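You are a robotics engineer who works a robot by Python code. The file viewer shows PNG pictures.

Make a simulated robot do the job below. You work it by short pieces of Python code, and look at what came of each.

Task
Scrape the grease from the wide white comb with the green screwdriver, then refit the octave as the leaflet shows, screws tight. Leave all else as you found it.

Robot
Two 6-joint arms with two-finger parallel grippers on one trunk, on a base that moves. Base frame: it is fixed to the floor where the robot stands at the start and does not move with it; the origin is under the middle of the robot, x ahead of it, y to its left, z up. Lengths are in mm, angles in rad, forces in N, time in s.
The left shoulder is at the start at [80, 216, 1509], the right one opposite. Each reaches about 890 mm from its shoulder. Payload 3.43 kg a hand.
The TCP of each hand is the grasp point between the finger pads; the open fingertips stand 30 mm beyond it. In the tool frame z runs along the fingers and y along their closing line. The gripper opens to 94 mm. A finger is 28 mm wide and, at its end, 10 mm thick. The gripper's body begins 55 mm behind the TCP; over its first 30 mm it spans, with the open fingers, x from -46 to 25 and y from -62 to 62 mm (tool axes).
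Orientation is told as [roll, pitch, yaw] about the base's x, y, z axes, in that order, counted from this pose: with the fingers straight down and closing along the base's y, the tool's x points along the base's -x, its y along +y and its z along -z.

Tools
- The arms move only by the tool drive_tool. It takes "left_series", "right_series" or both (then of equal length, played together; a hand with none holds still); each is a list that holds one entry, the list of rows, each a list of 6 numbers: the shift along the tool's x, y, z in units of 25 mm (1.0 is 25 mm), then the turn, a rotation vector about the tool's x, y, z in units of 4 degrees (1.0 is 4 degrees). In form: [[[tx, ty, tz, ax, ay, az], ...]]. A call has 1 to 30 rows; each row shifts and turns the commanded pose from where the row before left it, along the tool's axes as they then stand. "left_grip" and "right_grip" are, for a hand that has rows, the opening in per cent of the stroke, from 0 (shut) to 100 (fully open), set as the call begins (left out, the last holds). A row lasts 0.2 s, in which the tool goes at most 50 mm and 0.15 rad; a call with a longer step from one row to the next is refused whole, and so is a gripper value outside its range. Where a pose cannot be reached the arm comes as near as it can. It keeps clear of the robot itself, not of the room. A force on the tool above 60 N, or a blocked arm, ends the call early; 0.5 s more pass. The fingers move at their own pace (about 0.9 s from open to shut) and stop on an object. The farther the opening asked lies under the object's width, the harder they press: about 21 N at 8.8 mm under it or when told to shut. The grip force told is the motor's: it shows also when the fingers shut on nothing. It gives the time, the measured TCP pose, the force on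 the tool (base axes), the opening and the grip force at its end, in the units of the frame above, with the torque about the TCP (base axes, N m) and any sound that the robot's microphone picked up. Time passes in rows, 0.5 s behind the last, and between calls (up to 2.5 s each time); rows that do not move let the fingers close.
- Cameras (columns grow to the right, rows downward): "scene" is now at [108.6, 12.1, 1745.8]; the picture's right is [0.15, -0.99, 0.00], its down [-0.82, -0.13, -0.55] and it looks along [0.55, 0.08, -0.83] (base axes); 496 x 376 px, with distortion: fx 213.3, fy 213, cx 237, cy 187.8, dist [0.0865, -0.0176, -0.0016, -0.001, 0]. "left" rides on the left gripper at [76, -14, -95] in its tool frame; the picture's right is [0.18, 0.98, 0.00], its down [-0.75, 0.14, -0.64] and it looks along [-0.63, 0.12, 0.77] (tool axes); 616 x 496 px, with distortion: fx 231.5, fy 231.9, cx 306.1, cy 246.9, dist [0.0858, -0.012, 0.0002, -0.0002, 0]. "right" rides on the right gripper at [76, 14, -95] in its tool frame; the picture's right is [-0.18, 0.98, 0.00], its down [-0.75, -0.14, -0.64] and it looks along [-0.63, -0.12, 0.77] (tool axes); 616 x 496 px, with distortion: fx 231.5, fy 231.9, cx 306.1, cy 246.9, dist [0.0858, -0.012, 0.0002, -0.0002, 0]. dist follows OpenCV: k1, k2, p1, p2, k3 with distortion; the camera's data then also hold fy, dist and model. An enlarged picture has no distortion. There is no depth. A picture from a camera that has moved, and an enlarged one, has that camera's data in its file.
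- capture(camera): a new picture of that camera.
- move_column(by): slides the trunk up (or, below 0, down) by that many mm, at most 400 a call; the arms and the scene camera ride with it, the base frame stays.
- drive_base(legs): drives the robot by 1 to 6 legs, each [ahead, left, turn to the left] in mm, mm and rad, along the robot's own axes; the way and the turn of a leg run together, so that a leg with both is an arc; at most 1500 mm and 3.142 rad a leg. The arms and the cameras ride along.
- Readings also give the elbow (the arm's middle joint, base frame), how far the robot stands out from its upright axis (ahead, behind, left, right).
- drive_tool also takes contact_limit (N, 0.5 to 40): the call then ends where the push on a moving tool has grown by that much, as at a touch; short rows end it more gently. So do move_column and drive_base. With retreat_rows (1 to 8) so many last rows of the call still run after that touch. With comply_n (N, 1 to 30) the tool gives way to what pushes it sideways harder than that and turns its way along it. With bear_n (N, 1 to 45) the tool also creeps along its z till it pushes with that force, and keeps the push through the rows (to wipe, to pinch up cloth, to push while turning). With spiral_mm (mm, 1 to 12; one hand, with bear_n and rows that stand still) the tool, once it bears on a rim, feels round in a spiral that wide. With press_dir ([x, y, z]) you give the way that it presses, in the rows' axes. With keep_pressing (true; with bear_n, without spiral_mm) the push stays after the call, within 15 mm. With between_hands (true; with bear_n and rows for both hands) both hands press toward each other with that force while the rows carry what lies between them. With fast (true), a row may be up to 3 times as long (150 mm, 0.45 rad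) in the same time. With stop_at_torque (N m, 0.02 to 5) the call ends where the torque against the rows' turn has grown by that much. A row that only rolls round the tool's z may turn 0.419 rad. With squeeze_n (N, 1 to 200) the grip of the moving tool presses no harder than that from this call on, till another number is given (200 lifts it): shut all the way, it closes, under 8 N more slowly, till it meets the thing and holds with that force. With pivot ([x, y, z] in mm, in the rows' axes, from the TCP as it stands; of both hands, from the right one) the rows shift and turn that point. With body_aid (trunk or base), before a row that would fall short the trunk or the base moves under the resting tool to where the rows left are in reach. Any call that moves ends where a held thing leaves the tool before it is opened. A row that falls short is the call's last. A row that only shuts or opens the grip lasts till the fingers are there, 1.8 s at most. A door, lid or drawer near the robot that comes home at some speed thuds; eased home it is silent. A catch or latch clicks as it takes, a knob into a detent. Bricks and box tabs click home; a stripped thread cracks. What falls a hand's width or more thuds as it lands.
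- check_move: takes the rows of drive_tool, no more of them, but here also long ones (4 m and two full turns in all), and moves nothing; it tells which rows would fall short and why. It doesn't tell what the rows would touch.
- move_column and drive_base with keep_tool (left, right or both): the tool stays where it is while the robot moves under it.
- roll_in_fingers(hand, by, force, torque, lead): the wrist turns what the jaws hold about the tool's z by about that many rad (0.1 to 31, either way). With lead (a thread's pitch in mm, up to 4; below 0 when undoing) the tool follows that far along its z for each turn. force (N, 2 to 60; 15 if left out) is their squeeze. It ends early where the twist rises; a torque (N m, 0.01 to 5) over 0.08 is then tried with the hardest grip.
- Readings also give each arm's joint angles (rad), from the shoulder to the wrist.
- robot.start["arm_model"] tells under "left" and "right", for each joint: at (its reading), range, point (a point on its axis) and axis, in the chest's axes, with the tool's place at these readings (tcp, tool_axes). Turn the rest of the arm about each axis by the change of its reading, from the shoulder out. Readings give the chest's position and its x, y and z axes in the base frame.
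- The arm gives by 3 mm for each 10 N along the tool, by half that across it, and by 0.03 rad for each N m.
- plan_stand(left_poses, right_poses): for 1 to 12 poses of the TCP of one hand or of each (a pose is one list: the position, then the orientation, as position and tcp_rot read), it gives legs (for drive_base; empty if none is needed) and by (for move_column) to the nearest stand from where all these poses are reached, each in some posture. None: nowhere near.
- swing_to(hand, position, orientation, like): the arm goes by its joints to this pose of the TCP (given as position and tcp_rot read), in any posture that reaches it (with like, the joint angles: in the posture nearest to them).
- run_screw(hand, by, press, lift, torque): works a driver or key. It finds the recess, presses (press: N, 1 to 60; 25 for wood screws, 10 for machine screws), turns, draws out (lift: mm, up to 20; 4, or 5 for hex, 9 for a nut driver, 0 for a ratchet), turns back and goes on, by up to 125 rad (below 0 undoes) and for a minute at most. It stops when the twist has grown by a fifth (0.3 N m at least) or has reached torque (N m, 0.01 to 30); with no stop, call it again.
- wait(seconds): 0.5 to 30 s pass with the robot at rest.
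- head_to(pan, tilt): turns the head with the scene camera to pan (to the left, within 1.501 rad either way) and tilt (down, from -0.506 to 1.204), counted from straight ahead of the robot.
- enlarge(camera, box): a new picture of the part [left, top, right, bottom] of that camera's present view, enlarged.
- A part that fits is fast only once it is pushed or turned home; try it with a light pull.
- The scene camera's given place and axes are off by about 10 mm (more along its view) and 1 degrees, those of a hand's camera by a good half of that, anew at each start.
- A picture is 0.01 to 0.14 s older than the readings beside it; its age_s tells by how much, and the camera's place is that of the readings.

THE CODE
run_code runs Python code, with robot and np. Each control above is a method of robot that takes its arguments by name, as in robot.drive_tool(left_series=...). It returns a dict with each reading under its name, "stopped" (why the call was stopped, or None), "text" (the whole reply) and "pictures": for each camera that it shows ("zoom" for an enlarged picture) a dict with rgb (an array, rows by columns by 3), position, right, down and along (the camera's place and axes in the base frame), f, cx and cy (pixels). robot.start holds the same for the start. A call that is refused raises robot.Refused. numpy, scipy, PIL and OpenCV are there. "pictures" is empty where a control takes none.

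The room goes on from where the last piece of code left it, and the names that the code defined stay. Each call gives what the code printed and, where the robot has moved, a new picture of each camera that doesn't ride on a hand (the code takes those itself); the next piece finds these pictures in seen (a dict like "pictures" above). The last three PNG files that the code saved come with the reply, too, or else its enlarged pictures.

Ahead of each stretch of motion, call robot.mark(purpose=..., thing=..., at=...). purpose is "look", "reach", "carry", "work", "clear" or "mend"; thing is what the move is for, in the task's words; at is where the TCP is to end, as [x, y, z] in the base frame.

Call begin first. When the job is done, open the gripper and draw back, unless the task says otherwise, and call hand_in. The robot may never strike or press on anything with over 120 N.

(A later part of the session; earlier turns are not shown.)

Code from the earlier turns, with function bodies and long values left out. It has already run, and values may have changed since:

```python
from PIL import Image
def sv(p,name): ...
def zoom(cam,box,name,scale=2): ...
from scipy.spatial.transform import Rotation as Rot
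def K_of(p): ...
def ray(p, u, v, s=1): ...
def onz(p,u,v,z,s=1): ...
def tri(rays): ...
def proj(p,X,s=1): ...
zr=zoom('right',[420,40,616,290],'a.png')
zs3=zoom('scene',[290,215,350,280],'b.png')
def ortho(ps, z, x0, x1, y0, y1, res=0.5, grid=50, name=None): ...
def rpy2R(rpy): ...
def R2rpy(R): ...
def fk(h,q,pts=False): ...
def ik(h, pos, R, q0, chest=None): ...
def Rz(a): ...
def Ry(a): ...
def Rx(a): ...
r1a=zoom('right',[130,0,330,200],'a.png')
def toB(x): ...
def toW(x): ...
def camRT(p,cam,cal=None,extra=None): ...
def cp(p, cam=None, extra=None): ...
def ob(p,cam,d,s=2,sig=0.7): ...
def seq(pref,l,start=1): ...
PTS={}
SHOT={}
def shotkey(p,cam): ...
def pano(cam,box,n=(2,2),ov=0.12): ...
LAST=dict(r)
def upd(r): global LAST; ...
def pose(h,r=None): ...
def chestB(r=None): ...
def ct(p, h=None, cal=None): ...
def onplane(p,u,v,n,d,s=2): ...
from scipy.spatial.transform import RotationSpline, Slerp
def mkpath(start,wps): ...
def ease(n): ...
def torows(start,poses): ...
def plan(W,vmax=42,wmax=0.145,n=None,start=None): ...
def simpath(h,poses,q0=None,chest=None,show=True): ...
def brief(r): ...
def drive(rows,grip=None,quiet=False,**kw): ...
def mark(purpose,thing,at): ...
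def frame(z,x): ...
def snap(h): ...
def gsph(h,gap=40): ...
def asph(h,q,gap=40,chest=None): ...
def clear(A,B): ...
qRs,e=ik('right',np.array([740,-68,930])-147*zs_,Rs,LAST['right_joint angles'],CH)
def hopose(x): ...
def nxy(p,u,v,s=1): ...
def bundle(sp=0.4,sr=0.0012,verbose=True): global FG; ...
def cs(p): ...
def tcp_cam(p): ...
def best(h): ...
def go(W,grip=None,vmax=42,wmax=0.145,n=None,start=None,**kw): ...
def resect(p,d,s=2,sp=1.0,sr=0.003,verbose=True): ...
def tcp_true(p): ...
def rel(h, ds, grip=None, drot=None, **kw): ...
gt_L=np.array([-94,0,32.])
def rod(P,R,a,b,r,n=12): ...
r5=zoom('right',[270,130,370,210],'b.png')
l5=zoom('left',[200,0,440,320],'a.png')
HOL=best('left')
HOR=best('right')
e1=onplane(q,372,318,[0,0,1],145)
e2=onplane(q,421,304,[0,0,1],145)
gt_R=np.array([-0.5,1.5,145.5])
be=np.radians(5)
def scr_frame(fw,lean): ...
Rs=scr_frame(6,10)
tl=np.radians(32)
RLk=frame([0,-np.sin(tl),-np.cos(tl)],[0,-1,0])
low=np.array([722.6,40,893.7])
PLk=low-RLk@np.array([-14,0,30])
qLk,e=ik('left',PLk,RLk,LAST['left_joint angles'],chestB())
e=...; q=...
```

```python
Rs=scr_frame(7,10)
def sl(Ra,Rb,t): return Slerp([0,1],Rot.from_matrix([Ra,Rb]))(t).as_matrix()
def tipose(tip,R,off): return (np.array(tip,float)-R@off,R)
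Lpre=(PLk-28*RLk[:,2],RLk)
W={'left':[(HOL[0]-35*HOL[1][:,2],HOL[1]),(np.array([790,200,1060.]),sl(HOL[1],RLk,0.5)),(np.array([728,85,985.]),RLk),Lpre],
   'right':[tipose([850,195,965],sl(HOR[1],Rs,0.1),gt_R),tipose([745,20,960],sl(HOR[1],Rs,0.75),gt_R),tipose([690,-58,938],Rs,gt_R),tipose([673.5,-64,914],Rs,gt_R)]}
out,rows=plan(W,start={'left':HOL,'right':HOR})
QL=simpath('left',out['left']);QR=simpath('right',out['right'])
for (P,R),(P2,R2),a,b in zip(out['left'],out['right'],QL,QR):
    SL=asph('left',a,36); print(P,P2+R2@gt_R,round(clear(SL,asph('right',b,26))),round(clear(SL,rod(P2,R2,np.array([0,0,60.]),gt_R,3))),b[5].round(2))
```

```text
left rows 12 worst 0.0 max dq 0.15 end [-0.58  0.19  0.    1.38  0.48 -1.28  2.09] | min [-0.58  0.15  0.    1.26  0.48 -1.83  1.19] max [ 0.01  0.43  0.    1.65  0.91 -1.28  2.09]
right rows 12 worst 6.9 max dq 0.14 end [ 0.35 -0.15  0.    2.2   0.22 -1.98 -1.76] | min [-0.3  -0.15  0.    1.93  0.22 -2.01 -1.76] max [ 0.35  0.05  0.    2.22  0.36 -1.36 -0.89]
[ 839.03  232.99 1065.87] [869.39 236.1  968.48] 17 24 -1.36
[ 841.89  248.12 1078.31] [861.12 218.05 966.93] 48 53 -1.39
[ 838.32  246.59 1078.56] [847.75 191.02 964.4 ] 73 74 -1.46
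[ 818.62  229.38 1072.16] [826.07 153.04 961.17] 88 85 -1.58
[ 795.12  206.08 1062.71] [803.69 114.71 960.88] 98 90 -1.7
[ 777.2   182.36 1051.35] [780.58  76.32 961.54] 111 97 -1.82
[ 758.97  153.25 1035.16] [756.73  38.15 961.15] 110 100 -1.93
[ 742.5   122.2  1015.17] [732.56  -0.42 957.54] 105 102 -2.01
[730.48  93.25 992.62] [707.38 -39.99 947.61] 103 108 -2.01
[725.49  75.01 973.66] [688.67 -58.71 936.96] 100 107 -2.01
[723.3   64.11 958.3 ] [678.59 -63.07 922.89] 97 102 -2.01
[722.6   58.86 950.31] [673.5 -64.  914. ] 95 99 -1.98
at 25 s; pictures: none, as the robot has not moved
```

```python
W['right']=[tipose([850,195,965],sl(HOR[1],Rs,0.1),gt_R),tipose([745,20,958],sl(HOR[1],scr_frame(14,10),0.75),gt_R),tipose([690,-58,938],scr_frame(11,10),gt_R),tipose([673.5,-64,914],Rs,gt_R)]
out,rows=plan(W,start={'left':HOL,'right':HOR},vmax=34)
QR=simpath('right',out['right'])
for h in rows: rows[h]=[[0.]*6]*3+rows[h]
mark('carry','green screwdriver',out['right'][-1][0])
r=drive(rows,grip={'left':30})
print(best('left')[0]-Lpre[0],best('right')[0]-out['right'][-1][0])
r6=zoom('right',[230,70,410,215],'b.png'); r6['cam']='right'
l6=zoom('left',[200,60,440,290],'a.png'); l6['cam']='left'
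PR6=snap('right');PL6=snap('left')
Image.fromarray(np.hstack([PL6['rgb'],PR6['rgb']])).save('c.png')
```

```text
right rows 14 worst 0.0 max dq 0.11 end [ 0.35 -0.15  0.    2.2   0.22 -1.98 -1.76] | min [-0.31 -0.16  0.    1.93  0.22 -1.99 -1.76] max [ 0.35  0.05  0.    2.28  0.35 -1.35 -0.89]
t=29.6 stopped=None
 L P=[722.4  58.8 949. ] z=[-0.006, -0.527, -0.85] x=[-0.002, -0.85, 0.527] gap=29.6 gf=0.0 F=[-0.3  0.6 -0.7] M=[ 0.   -0.04 -0.02]
 R P=[ 657.   -92.3 1058.6] z=[0.121, 0.171, -0.978] x=[-0.049, -0.983, -0.178] gap=26.1 gf=21.6 F=[-0.3  0.4 -1.6] M=[ 0.04 -0.01 -0.02]
 left joints allow a turn about the tool's z of: [5.061, -0.873] / right joints allow a turn about the tool's z of: [4.712, -1.222]
[-0.18  0.53 -0.18] [-0.47 -1.55  1.43]
right mount by reading [ 75.34  14.41 -93.39] by joints [ 75.52  13.32 -92.93] rot [ 0.51 -0.8   2.55] [-0.05 -2.37  1.28]
left mount by reading [ 76.44 -14.2  -96.7 ] by joints [ 76.28 -15.28 -95.53] rot [ 0.96 -0.05 -2.5 ] [ 1.21  0.68 -1.  ]
at 30 s; pictures: scene, b.png, a.png, c.png
```

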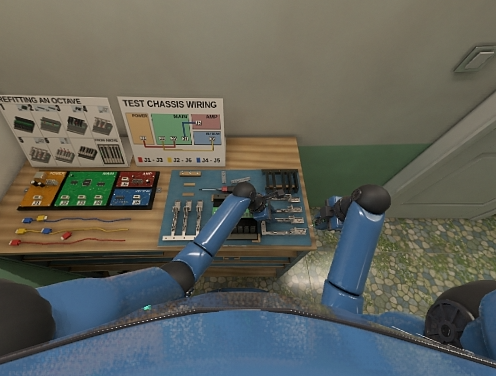

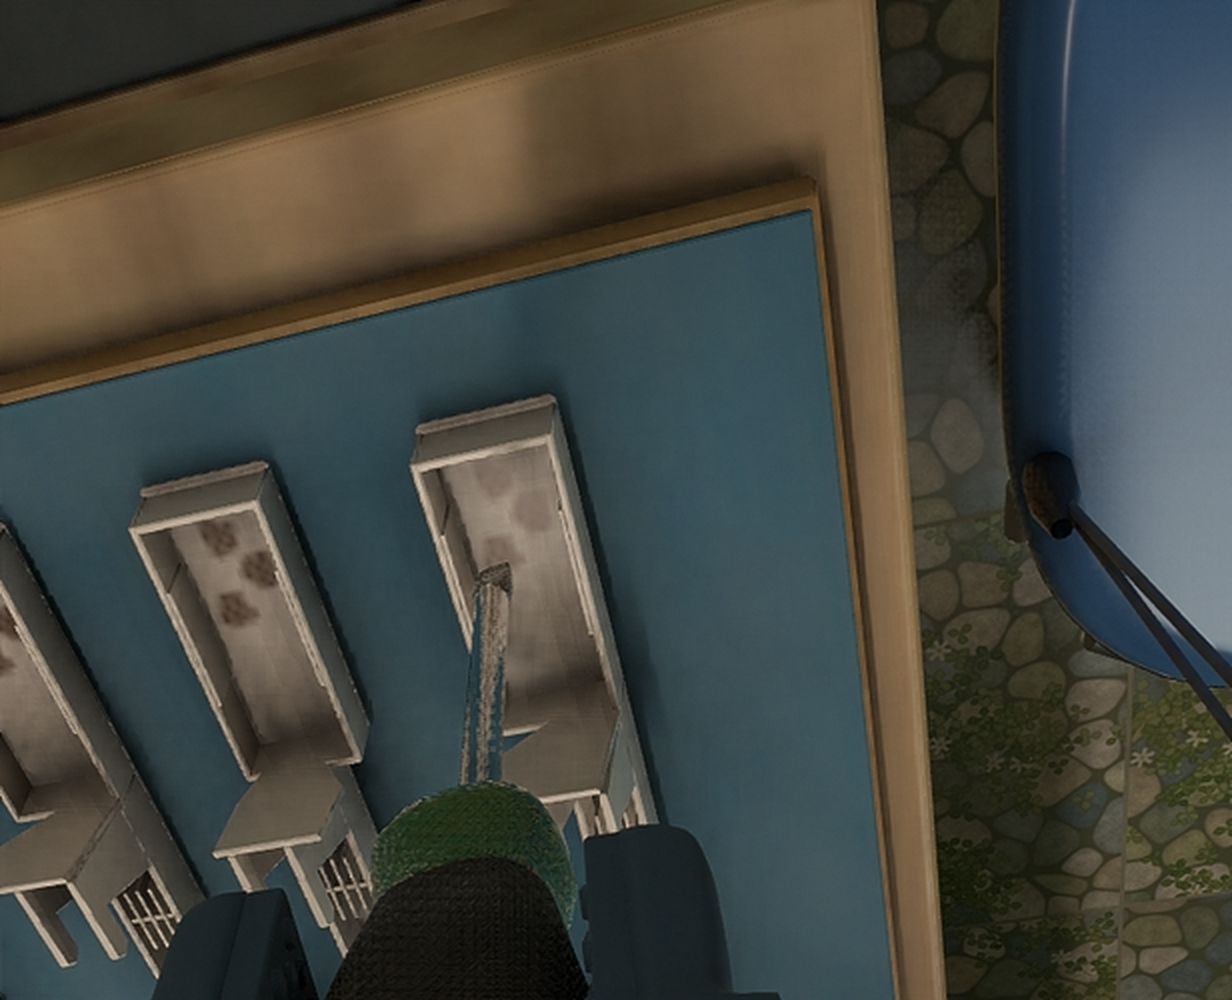

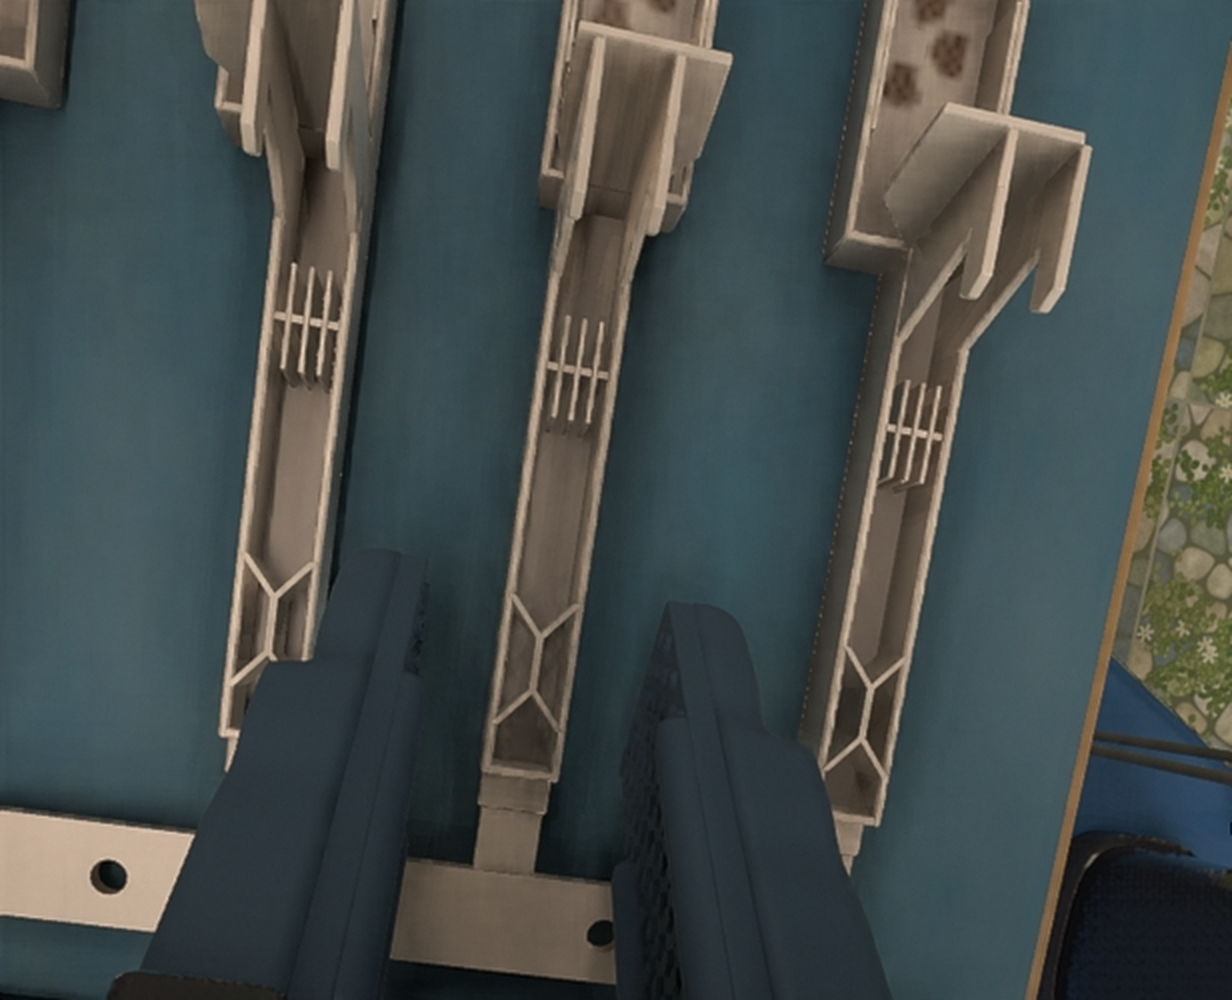

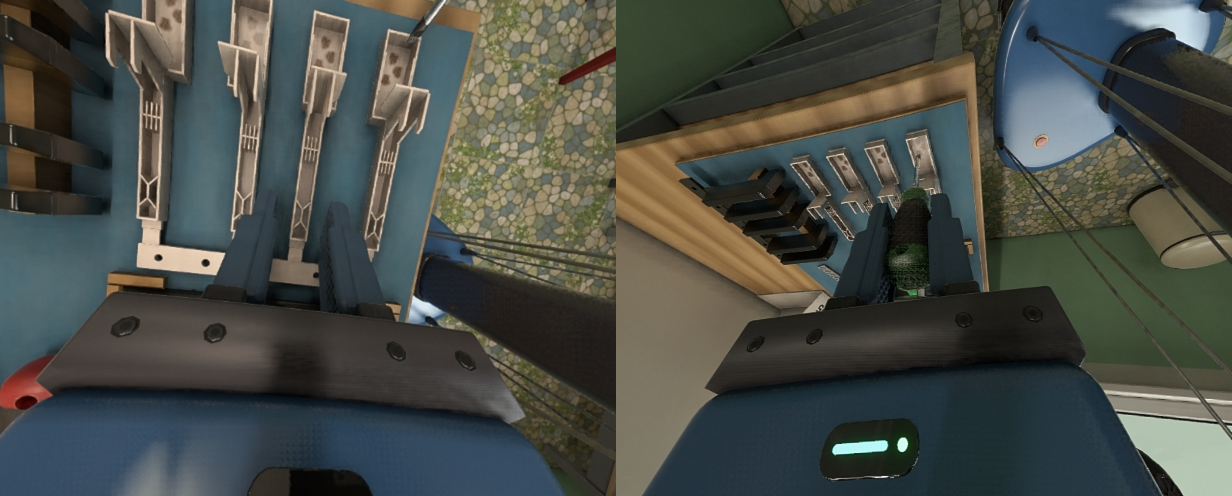

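```python
resect(l6,{'W2':(600,933),'W3':(108,875)})
T6,R6=tcp_true(l6); print(T6)
for c in[(484,770),(558,778),(548,366),(608,375)]: print(onz(cs(l6),*c,903.5,2))
l6b=zoom('left',[290,0,460,110],'a.png'); l6b['cam']='left'
l6c=zoom('left',[110,0,300,110],'b.png'); l6c['cam']='left'
r6b=zoom('right',[270,120,340,190],'c.png'); r6b['cam']='right'
```

```text
resect [ 4.37  8.19 76.9 ] [-1.91 17.87 -1.06] res [-21.35  -2.17  20.48   3.04]
[705.59  77.   876.8 ]
[712.65  71.29 903.5 ]
[705.99  71.02 903.5 ]
[712.46  36.45 903.5 ]
[707.28  36.19 903.5 ]
at 30 s; pictures: a.png, b.png, c.png
```

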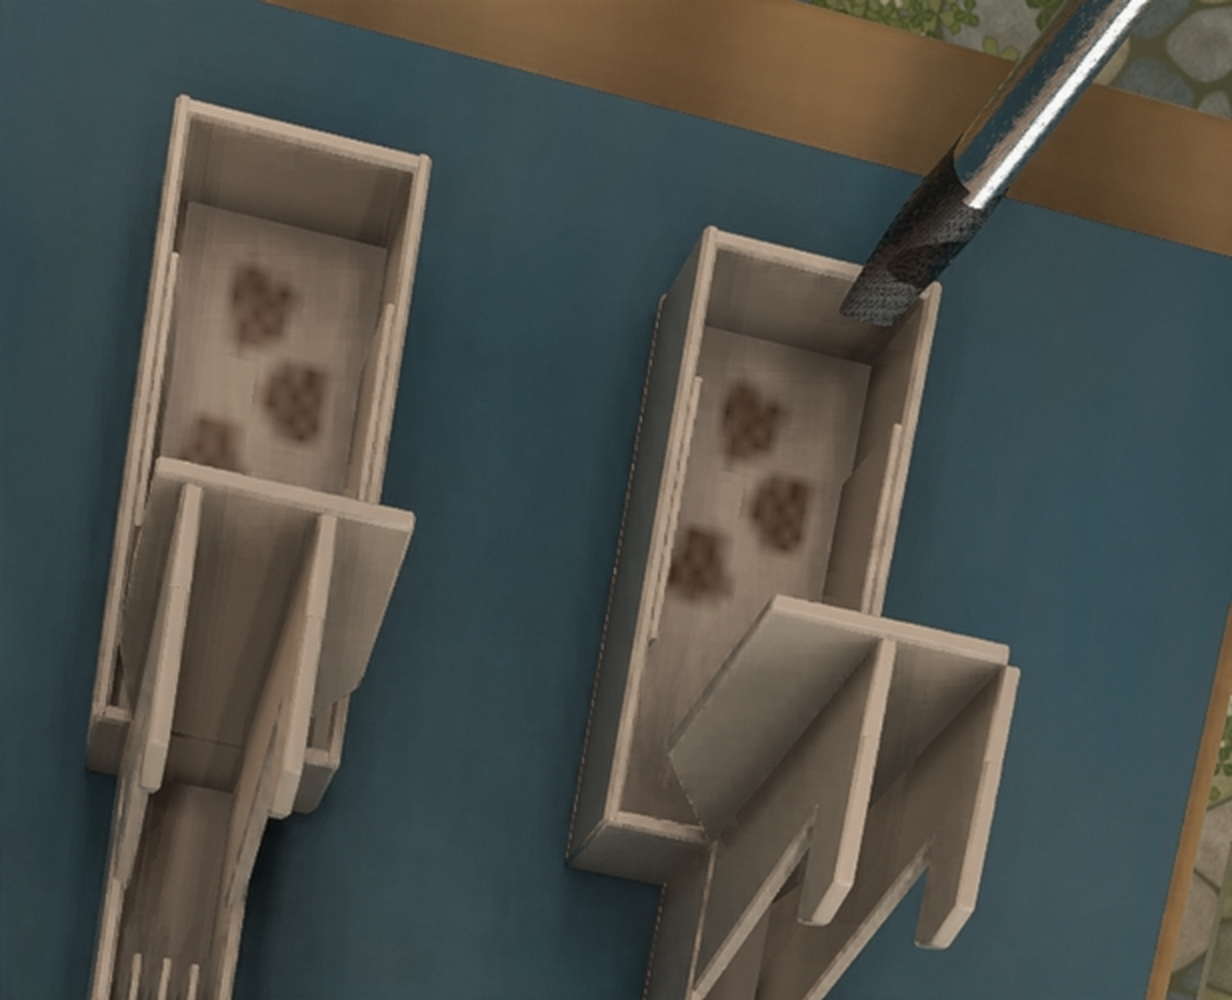

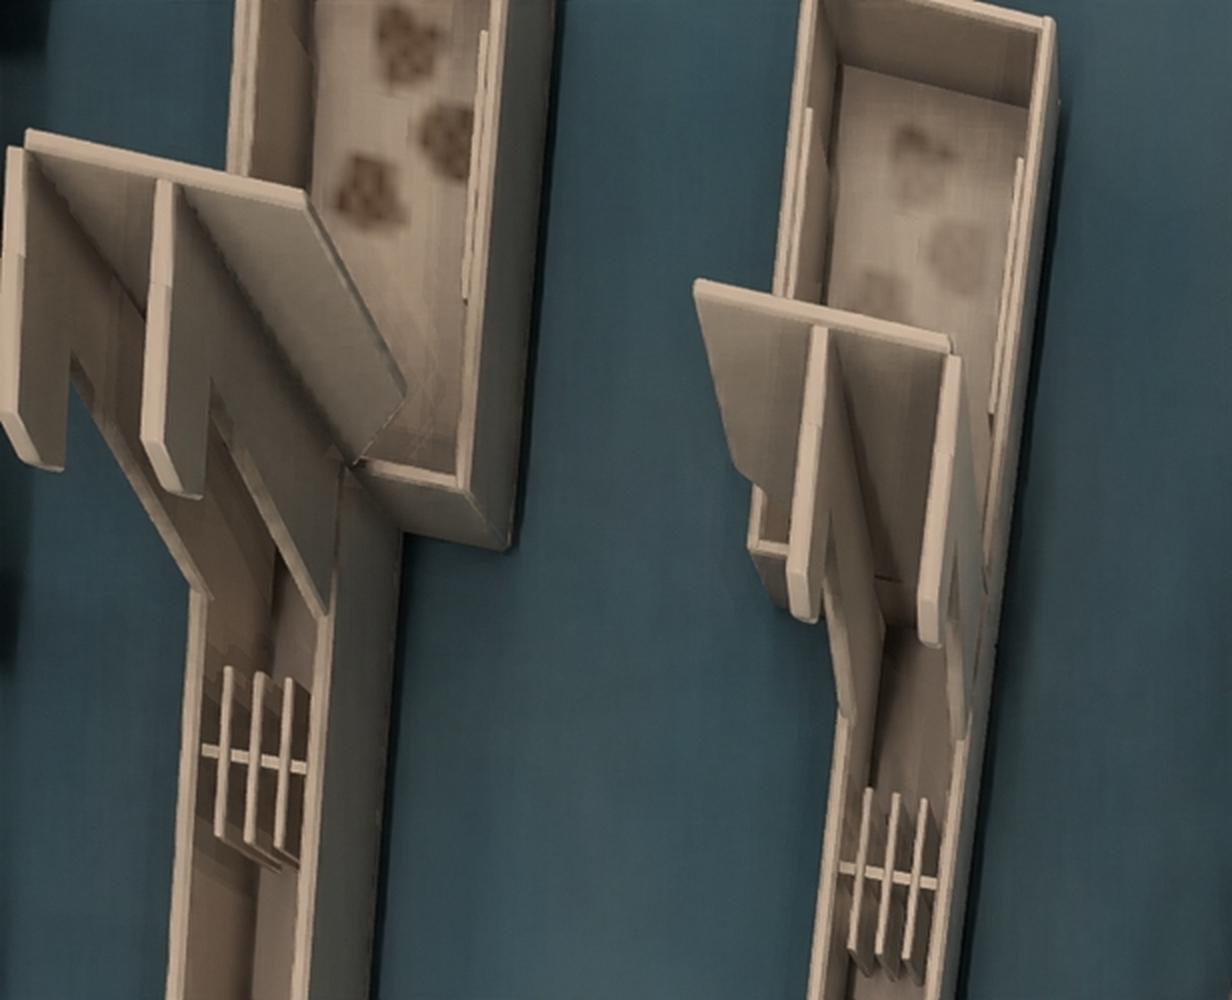

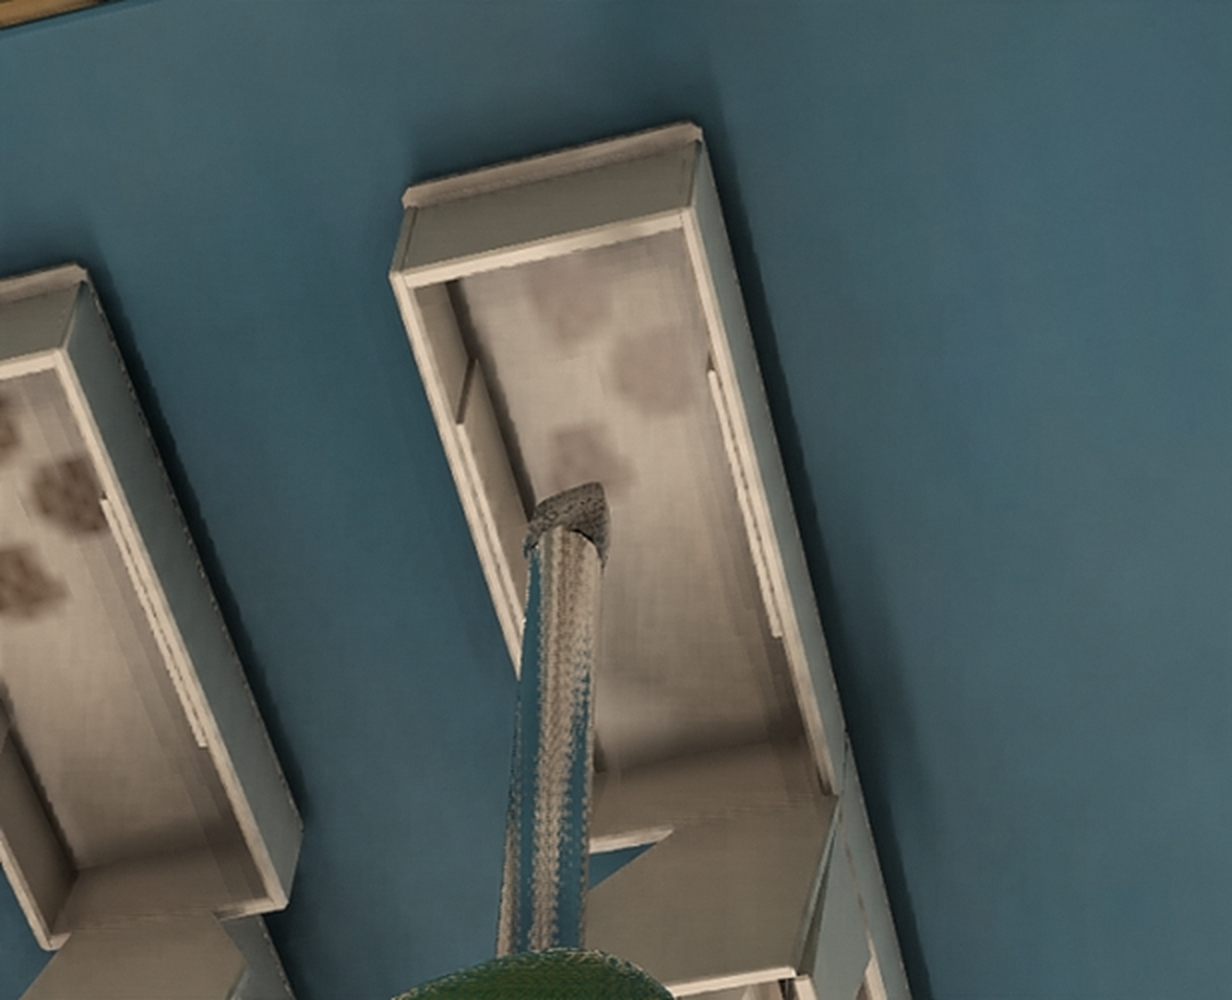

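```python
SHOT.pop(shotkey(l6,'left'))
ob(l6,'left',{'W2':(600,933),'W4':(108,875)})
# rim corners at the keys' front ends: t<key><n: near side,f: far side>
ob(l6b,'left',{'t1f':(706,228),'t1n':(941,283),'t2f':(178,96),'t2n':(431,156)},sig=1.5)
ob(l6c,'left',{'t3n':(1054,17)},sig=1.5)
ob(r6,'right',{'t1f':(411,466),'t1n':(556,434),'t2f':(129,529),'t2n':(261,500),'matFR':(811,211)},sig=1.0)
ob(zr,'right',{'t1n':(556,336),'t1f':(566,404),'t2n':(565,472),'t2f':(576,533),'t3n':(573,592),'t3f':(582,643)},sig=1.0)
ob(zs3,'scene',{'t1f':(661,620),'t1n':(643,671),'t2f':(688,514),'t2n':(672,563),'t3f':(714,415),'t3n':(698,461)},sig=1.0)
sd=bundle()
for k in['t1n','t1f','t2n','t2f','t3n','t3f','matFR','W2','W4']: print(k,PTS[k])
T6,R6=tcp_true(l6); print(T6)
for c in[(484,770),(558,778),(548,366),(608,375)]: print(onz(cs(l6),*c,903.5,2))
TR6,RR6=tcp_true(r6)
for a,b in[((840,314),(541,503)),((889,325),(601,483))]:
    X=tri([ray(cs(l6b),*a,2),ray(cs(r6b),*b,2)]); print('blade',X,RR6.T@(X[0]-TR6))
for c in[(750,422),(782,513),(700,563),(262,304),(297,402)]: print('spot',onz(cs(l6b),*c,894,2))
print(tri([ray(cs(l6b),782,513,2),ray(cs(r6b),655,371,2)]),tri([ray(cs(l6b),297,402,2),ray(cs(r6b),70,495,2)]))
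```

```text
rms 0.5056855237913085 fingers [13.43  1.05 29.44] res [-0.46  0.03  0.91 -0.99 -0.24  1.34  1.24 -0.61  0.34 -0.48 -1.16  1.11
 -0.86  0.31  0.46  0.15  0.34  0.3  -0.51 -0.56 -0.2  -0.38]
left [3.58 0.49 1.72] [10.72  0.49 -2.71] sd [0.24 0.44 0.52] [1.52 1.28 1.05]
right [ 5.02 -1.42 -9.07] [-9.43  5.67 -2.32] sd [0.26 0.45 0.53] [1.75 1.3  1.06]
scene [-1.22  5.79 12.82] [ 5.19 -6.54 -1.97] sd [1.75 1.83 1.11] [2.   1.89 1.35]
  shot left [ 420.  302. 1148.] [ 0.01 -0.62  0.79] [ 2.1  -0.45 -0.8 ]
  shot left [ 584.  632. 1146.] [-0.09  0.24 -0.24] [-0.91 -0.06 -0.86]
  shot left [ 709.  207. 1071.] [ 0.18 -0.09  0.08] [-0.03  0.27  0.1 ]
  shot left [ 752.  429. 1177.] [0.01 0.07 0.13] [-0.2   0.71  1.57]
  shot left [ 776.  657. 1068.] [ 0.07 -0.08 -0.21] [ 0.07 -0.34  0.21]
  shot right [ 556.  -89. 1223.] [ 0.36  0.11 -0.12] [-0.28  1.41 -0.14]
  shot right [ 652.  -38. 1135.] [-0.05 -0.11 -0.03] [ 0.26 -0.12 -0.01]
  shot right [ 664.  186. 1185.] [-0.35  0.5  -0.43] [-0.79 -0.75  0.56]
  shot right [ 804.  281. 1224.] [ 0.11 -0.15 -0.03] [ 0.28 -0.32 -0.84]
  shot scene [  99.   64. 1766.] [ 0.02  0.   -0.06] [ 0.09 -0.    0.1 ]
  shot scene [ 342.  268. 1741.] [-0.02  0.01  0.07] [-0.06 -0.03 -0.11]
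t1n [661.08 -78.5  904.2 ]
t1f [683.33 -78.16 904.16]
t2n [708.1  -78.09 904.04]
t2f [730.46 -77.71 904.12]
t3n [755.64 -78.17 903.34]
t3f [776.65 -77.73 906.01]
matFR [621.46 -94.22 888.78]
W2 [701.9   85.48 900.54]
W4 [781.67  86.3  900.75]
[722.22  59.54 950.55]
[725.36  60.89 903.5 ]
[713.43  60.44 903.5 ]
[724.78  -1.66 903.5 ]
[715.49  -2.04 903.5 ]
blade (array([674.6 , -65.67, 916.1 ]), [0.3255552506626339, 0.3255552506625584]) [ -0.87  -0.06 144.5 ]
blade (array([670.14, -66.06, 915.72]), [0.33433312846603874, 0.33433312846610175]) [ -0.19   4.37 144.27]
spot [672.6  -70.42 894.  ]
spot [667.86 -63.36 894.  ]
spot [674.92 -57.4  894.  ]
spot [719.98 -70.18 894.  ]
spot [715.42 -62.84 894.  ]
(array([668.56, -62.76, 895.18]), [0.291179336997025, 0.2911793369969376]) (array([715.73, -62.35, 895.  ]), [0.23331738988763423, 0.23331738988768866])
at 30 s; pictures: none, as the robot has not moved
```

```python
gt_R=np.array([-0.5,2.15,144.4])
PLk=np.array([719.7,44.0,927.6])
mark('reach','wide white comb',PLk)
r=go({'left':[((T6+PLk)/2+[-1.2,0,0],RLk),(PLk,RLk)]},start={'left':(T6,R6)},vmax=8,contact_limit=6)
l7=zoom('left',[200,60,440,290],'a.png'); l7['cam']='left'
```

```text
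t=31.2 stopped=None
 L P=[719.9  43.7 926.3] z=[0.003, -0.528, -0.849] x=[-0.006, -0.849, 0.528] gap=29.6 gf=0.1 F=[ 0.3 -0.2 -0.6] M=[-0.02  0.   -0.01]
 R P=[ 657.   -92.2 1058.3] z=[0.121, 0.171, -0.978] x=[-0.049, -0.983, -0.178] gap=26.1 gf=21.1 F=[ 0.7 -0.3 -0.2] M=[-0.01 -0.02  0.  ]
 left joints allow a turn about the tool's z of: [5.061, -0.873]
  at left [719.28  44.05 927.09] err [-0.42  0.05 -0.51] [0.004, -0.004, -0.002]
at 31 s; pictures: scene, a.png
```

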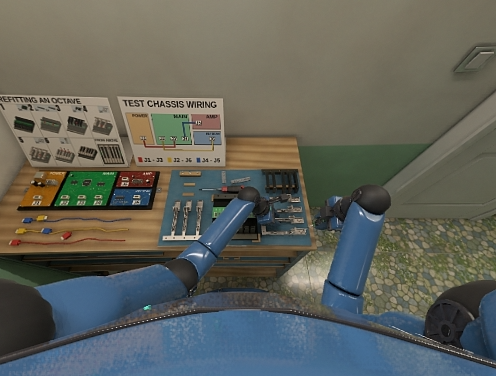

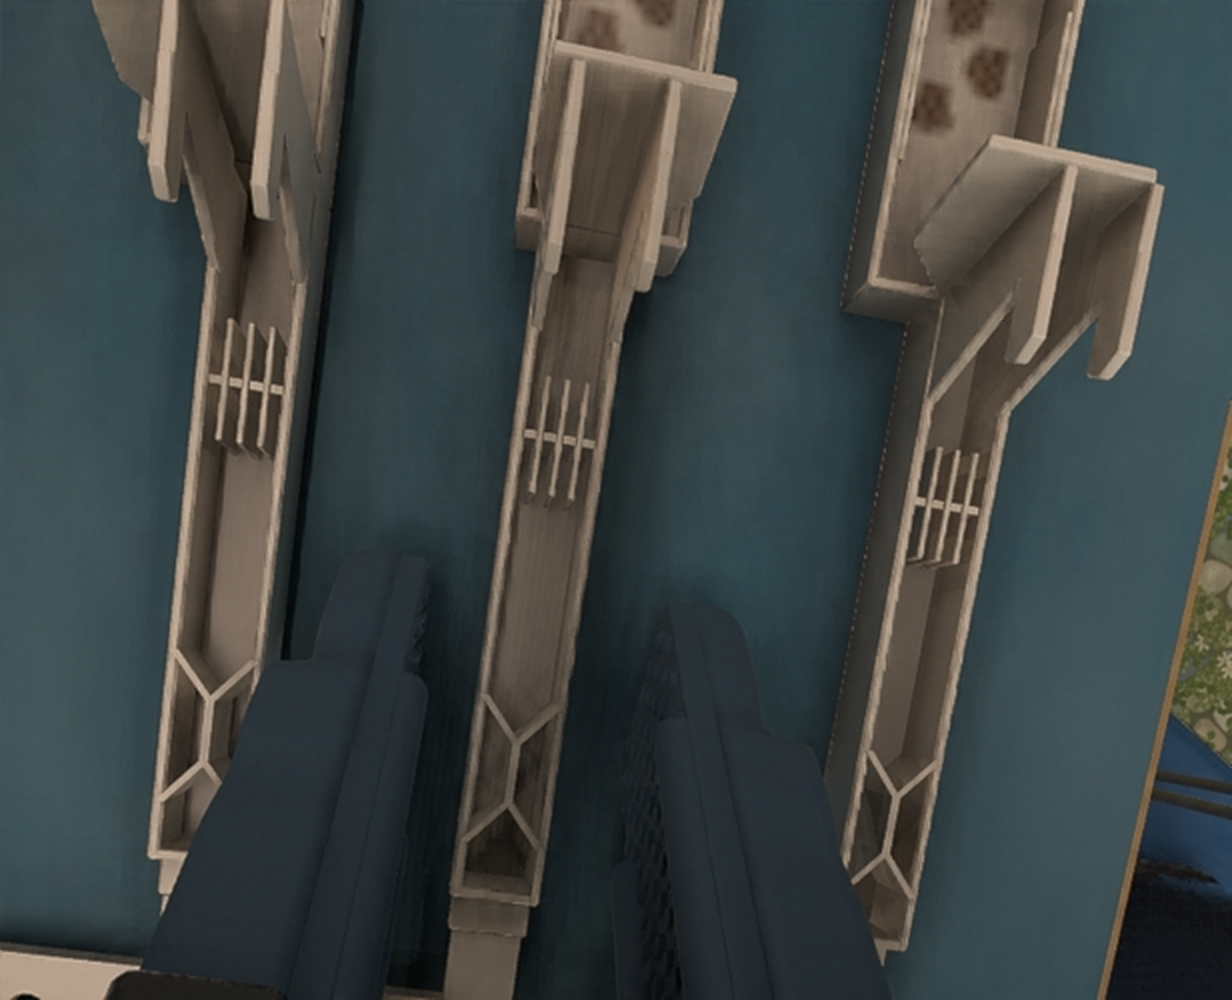

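```python
tipnow=TR6+RR6@gt_R; print(tipnow)
out,rows=plan({'right':[tipose([672.8,-70.5,899],Rs,gt_R)]},start={'right':(TR6,RR6)},n=4)
rows['left']=[[0.]*6]*len(rows['right'])
mark('work','grease on the wide white comb',out['right'][-1][0])
r=drive(rows,grip={'left':0})
def views(n=''):
    global lv,rv
    lv=zoom('left',[290,0,480,130],'a.png'); lv['cam']='left'
    rv=zoom('right',[270,120,340,190],'b.png'); rv['cam']='right'
views()
```

```text
[672.38 -65.89 915.89]
t=32.6 stopped=None
 L P=[720.1  43.5 926. ] z=[0.002, -0.526, -0.85] x=[-0.004, -0.85, 0.526] gap=11.2 gf=21.2 F=[0.1 0.4 0.2] M=[0.01 0.03 0.03]
 R P=[ 656.9  -96.4 1040.8] z=[0.121, 0.171, -0.978] x=[-0.049, -0.983, -0.178] gap=26.1 gf=21.1 F=[-0.4  0.6  0. ] M=[ 0.01  0.01 -0.03]
 left joints allow a turn about the tool's z of: [5.061, -0.873] / right joints allow a turn about the tool's z of: [4.712, -1.222]
at 33 s; pictures: scene, a.png, b.png
```

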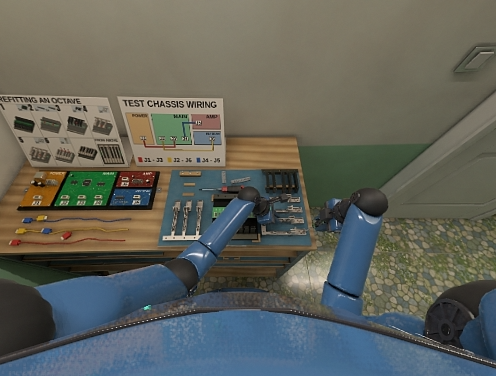

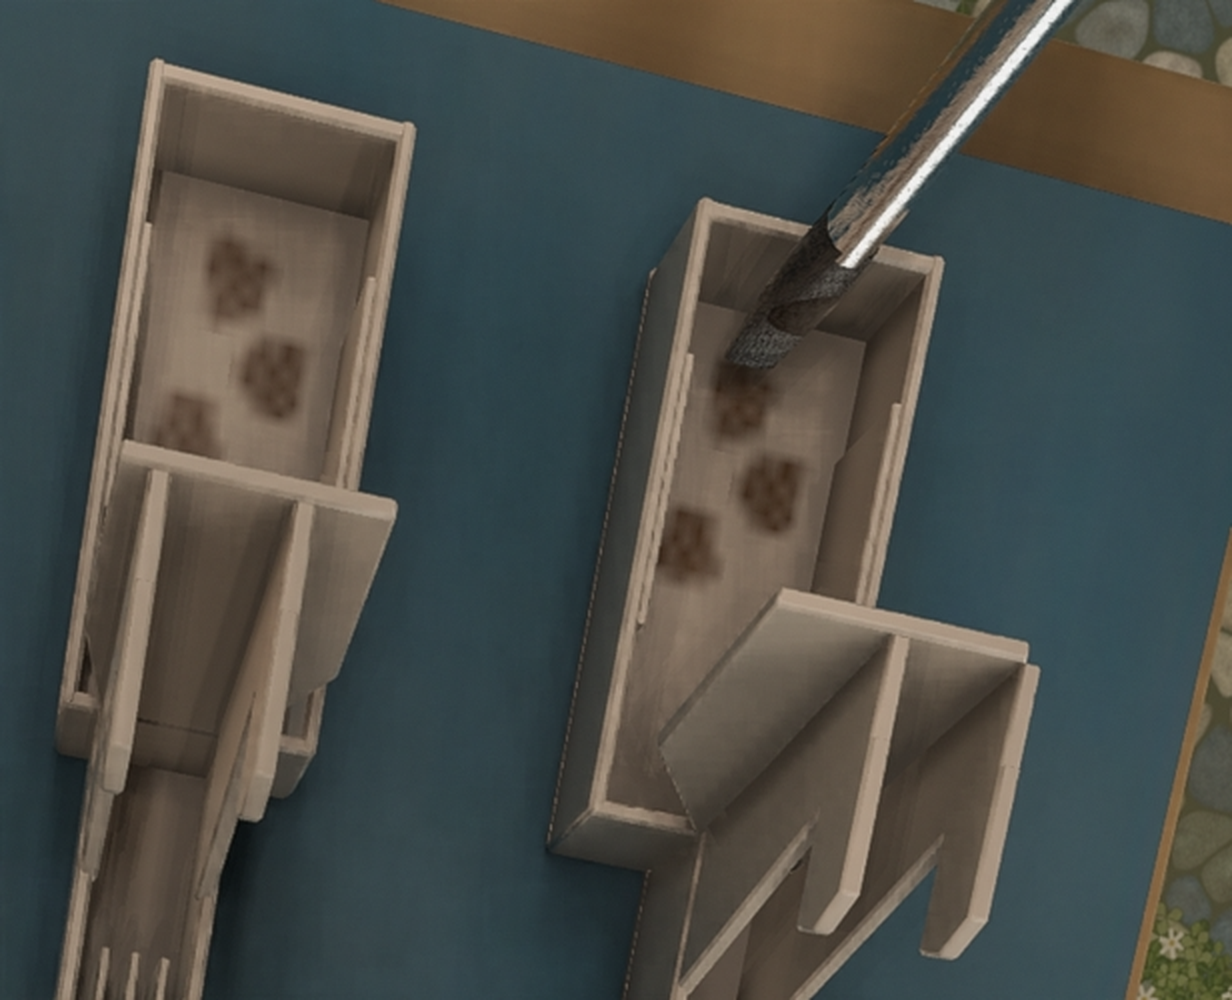

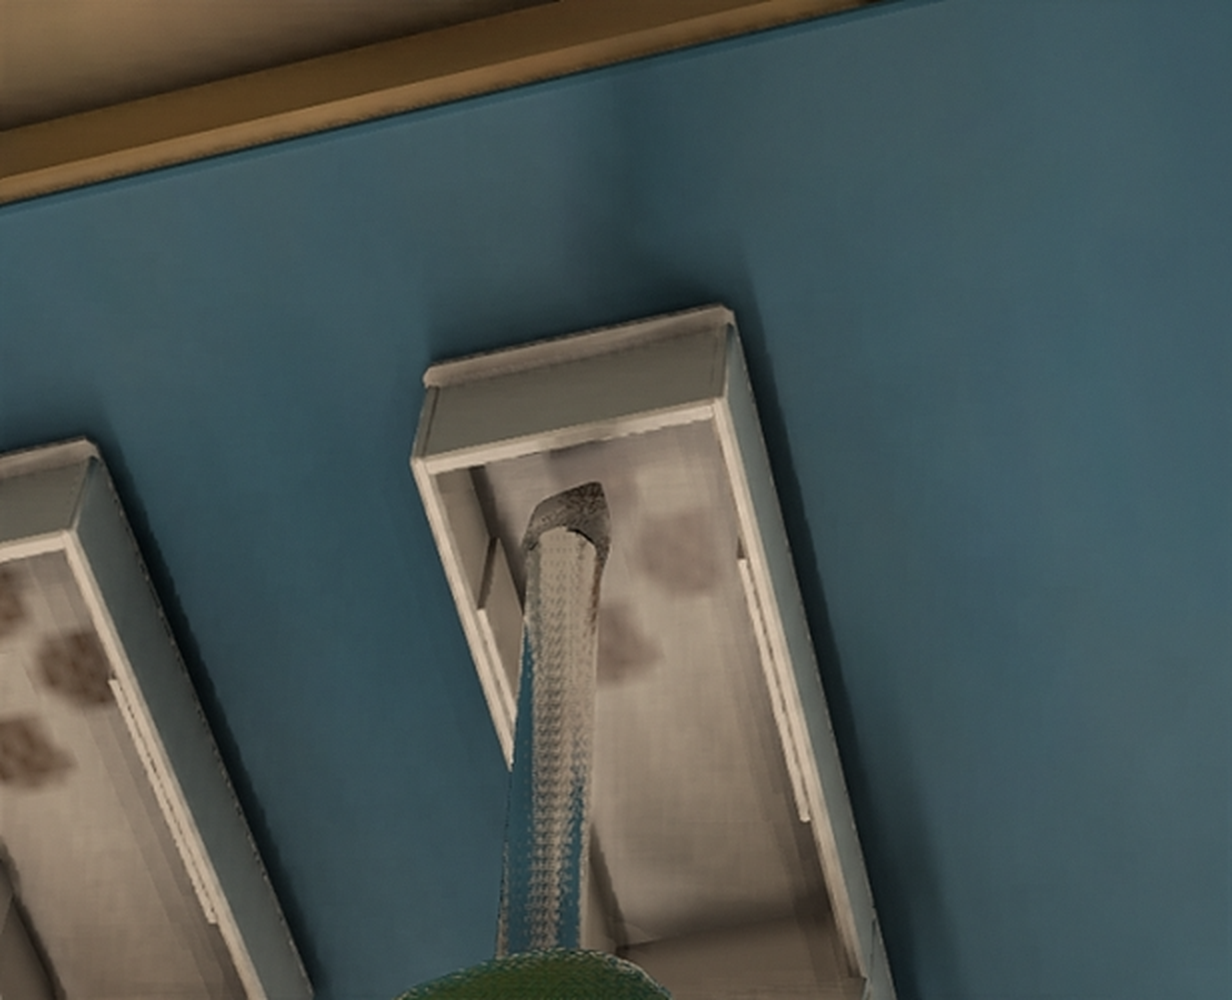

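```python
b=tri([ray(cs(lv),749,363,2),ray(cs(rv),571,493,2)]); print('blade',b)
for c in[(742,405),(772,493),(688,545)]: print('spot',onz(cs(lv),*c,895,2))
sB=onz(cs(lv),742,405,895,2); sA=onz(cs(lv),688,545,895,2)
d0=np.array([sB[0]-b[0][0],sB[1]-3-b[0][1],-3.0]); print(d0)
ds=[d0,[0,0,0],[0,0,0],[0,0,0]]+[[0,3,0]]*2+[[1.2,3,0]]*2+[[0,3,0]]*3
r=rel('right',ds,bear_n=4)
views()
```

```text
blade (array([673.2 , -70.51, 898.09]), [0.26117042813957814, 0.2611704281394611])
spot [671.69 -68.92 895.  ]
spot [667.29 -62.31 895.  ]
spot [674.23 -56.36 895.  ]
[-1.51 -1.41 -3.  ]
t=35.2 stopped=None
 L P=[720.   43.7 926.1] z=[0.004, -0.526, -0.85] x=[-0.004, -0.85, 0.526] gap=11.2 gf=21.3 F=[1.  0.7 0. ] M=[0.06 0.02 0.05]
 R P=[ 659.6  -76.7 1038.1] z=[0.122, 0.167, -0.978] x=[-0.053, -0.983, -0.174] gap=25.9 gf=21.6 F=[-0.5 -1.2  3.2] M=[-0.2   0.01 -0.04]
 right joints allow a turn about the tool's z of: [4.712, -1.222]
  at [ 659.61  -76.72 1038.63]
at 35 s; pictures: scene, a.png, b.png
```

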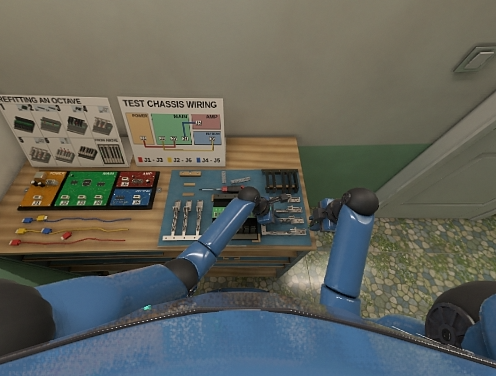

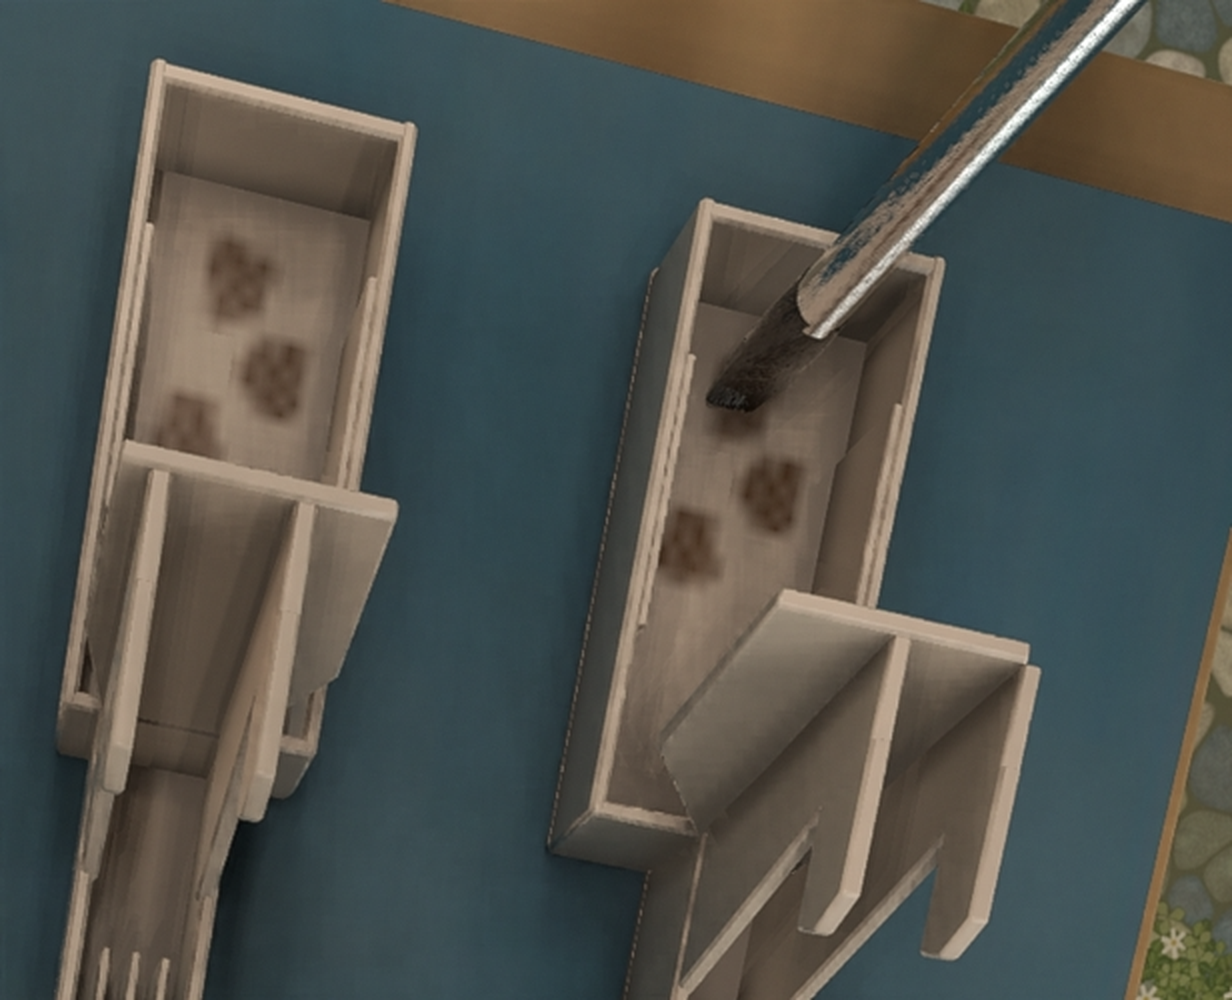

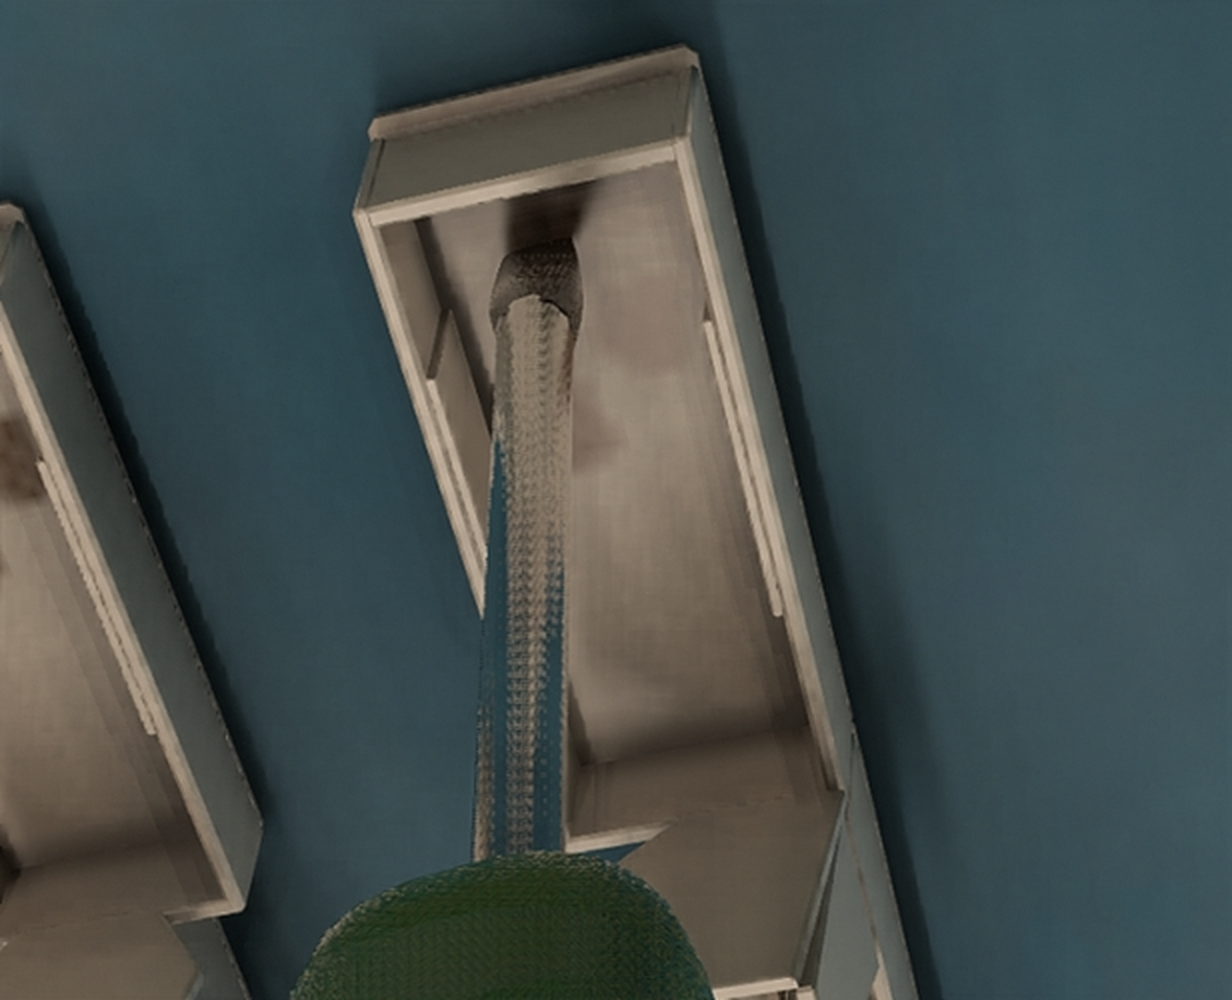

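```python
TR,RR=best('right')
b=tri([ray(cs(lv),730,407,2),ray(cs(rv),546,244,2)]); print('blade',b,RR.T@(b[0]-TR))
c=tri([ray(cs(lv),818,312,2),ray(cs(rv),538,318,2)]); print('neck',c,RR.T@(c[0]-TR))
print(onplane(ct(rv),546,244,[0,0,1],143.2),onplane(ct(rv),520,251,[0,0,1],143.2),onplane(ct(rv),572,238,[0,0,1],143.2))
rw=zoom('right',[230,110,380,290],'a.png'); rw['cam']='right'
sw=zoom('scene',[270,185,350,245],'b.png'); sw['cam']='scene'
for fw,lean in[(7,18),(9,18),(7,22),(10,22)]:
    Rt=scr_frame(fw,lean); print(fw,lean,[ik('right',np.array(t)-Rt@np.array([17,2,143]),Rt,qRs,chestB())[0][5].round(3) for t in[(668,-70,895),(668,-70,912),(815,-52,895)]])
```

```text
blade (array([672.86, -68.22, 895.25]), [0.07439067995750193, 0.07439067995744345]) [ 16.17   3.41 143.29]
neck (array([671.71, -69.18, 907.42]), [0.3482586222079955, 0.3482586222080351]) [ 15.03   3.13 131.09]
[ 16.41   3.4  143.2 ] [ 16.29   1.6  143.2 ] [ 16.47   5.18 143.2 ]
7 18 [np.float64(-1.964), np.float64(-2.007), np.float64(-1.848)]
9 18 [np.float64(-1.933), np.float64(-1.985), np.float64(-1.823)]
7 22 [np.float64(-1.992), np.float64(-2.007), np.float64(-1.854)]
10 22 [np.float64(-1.951), np.float64(-2.001), np.float64(-1.819)]
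at 35 s; pictures: a.png, b.png
```

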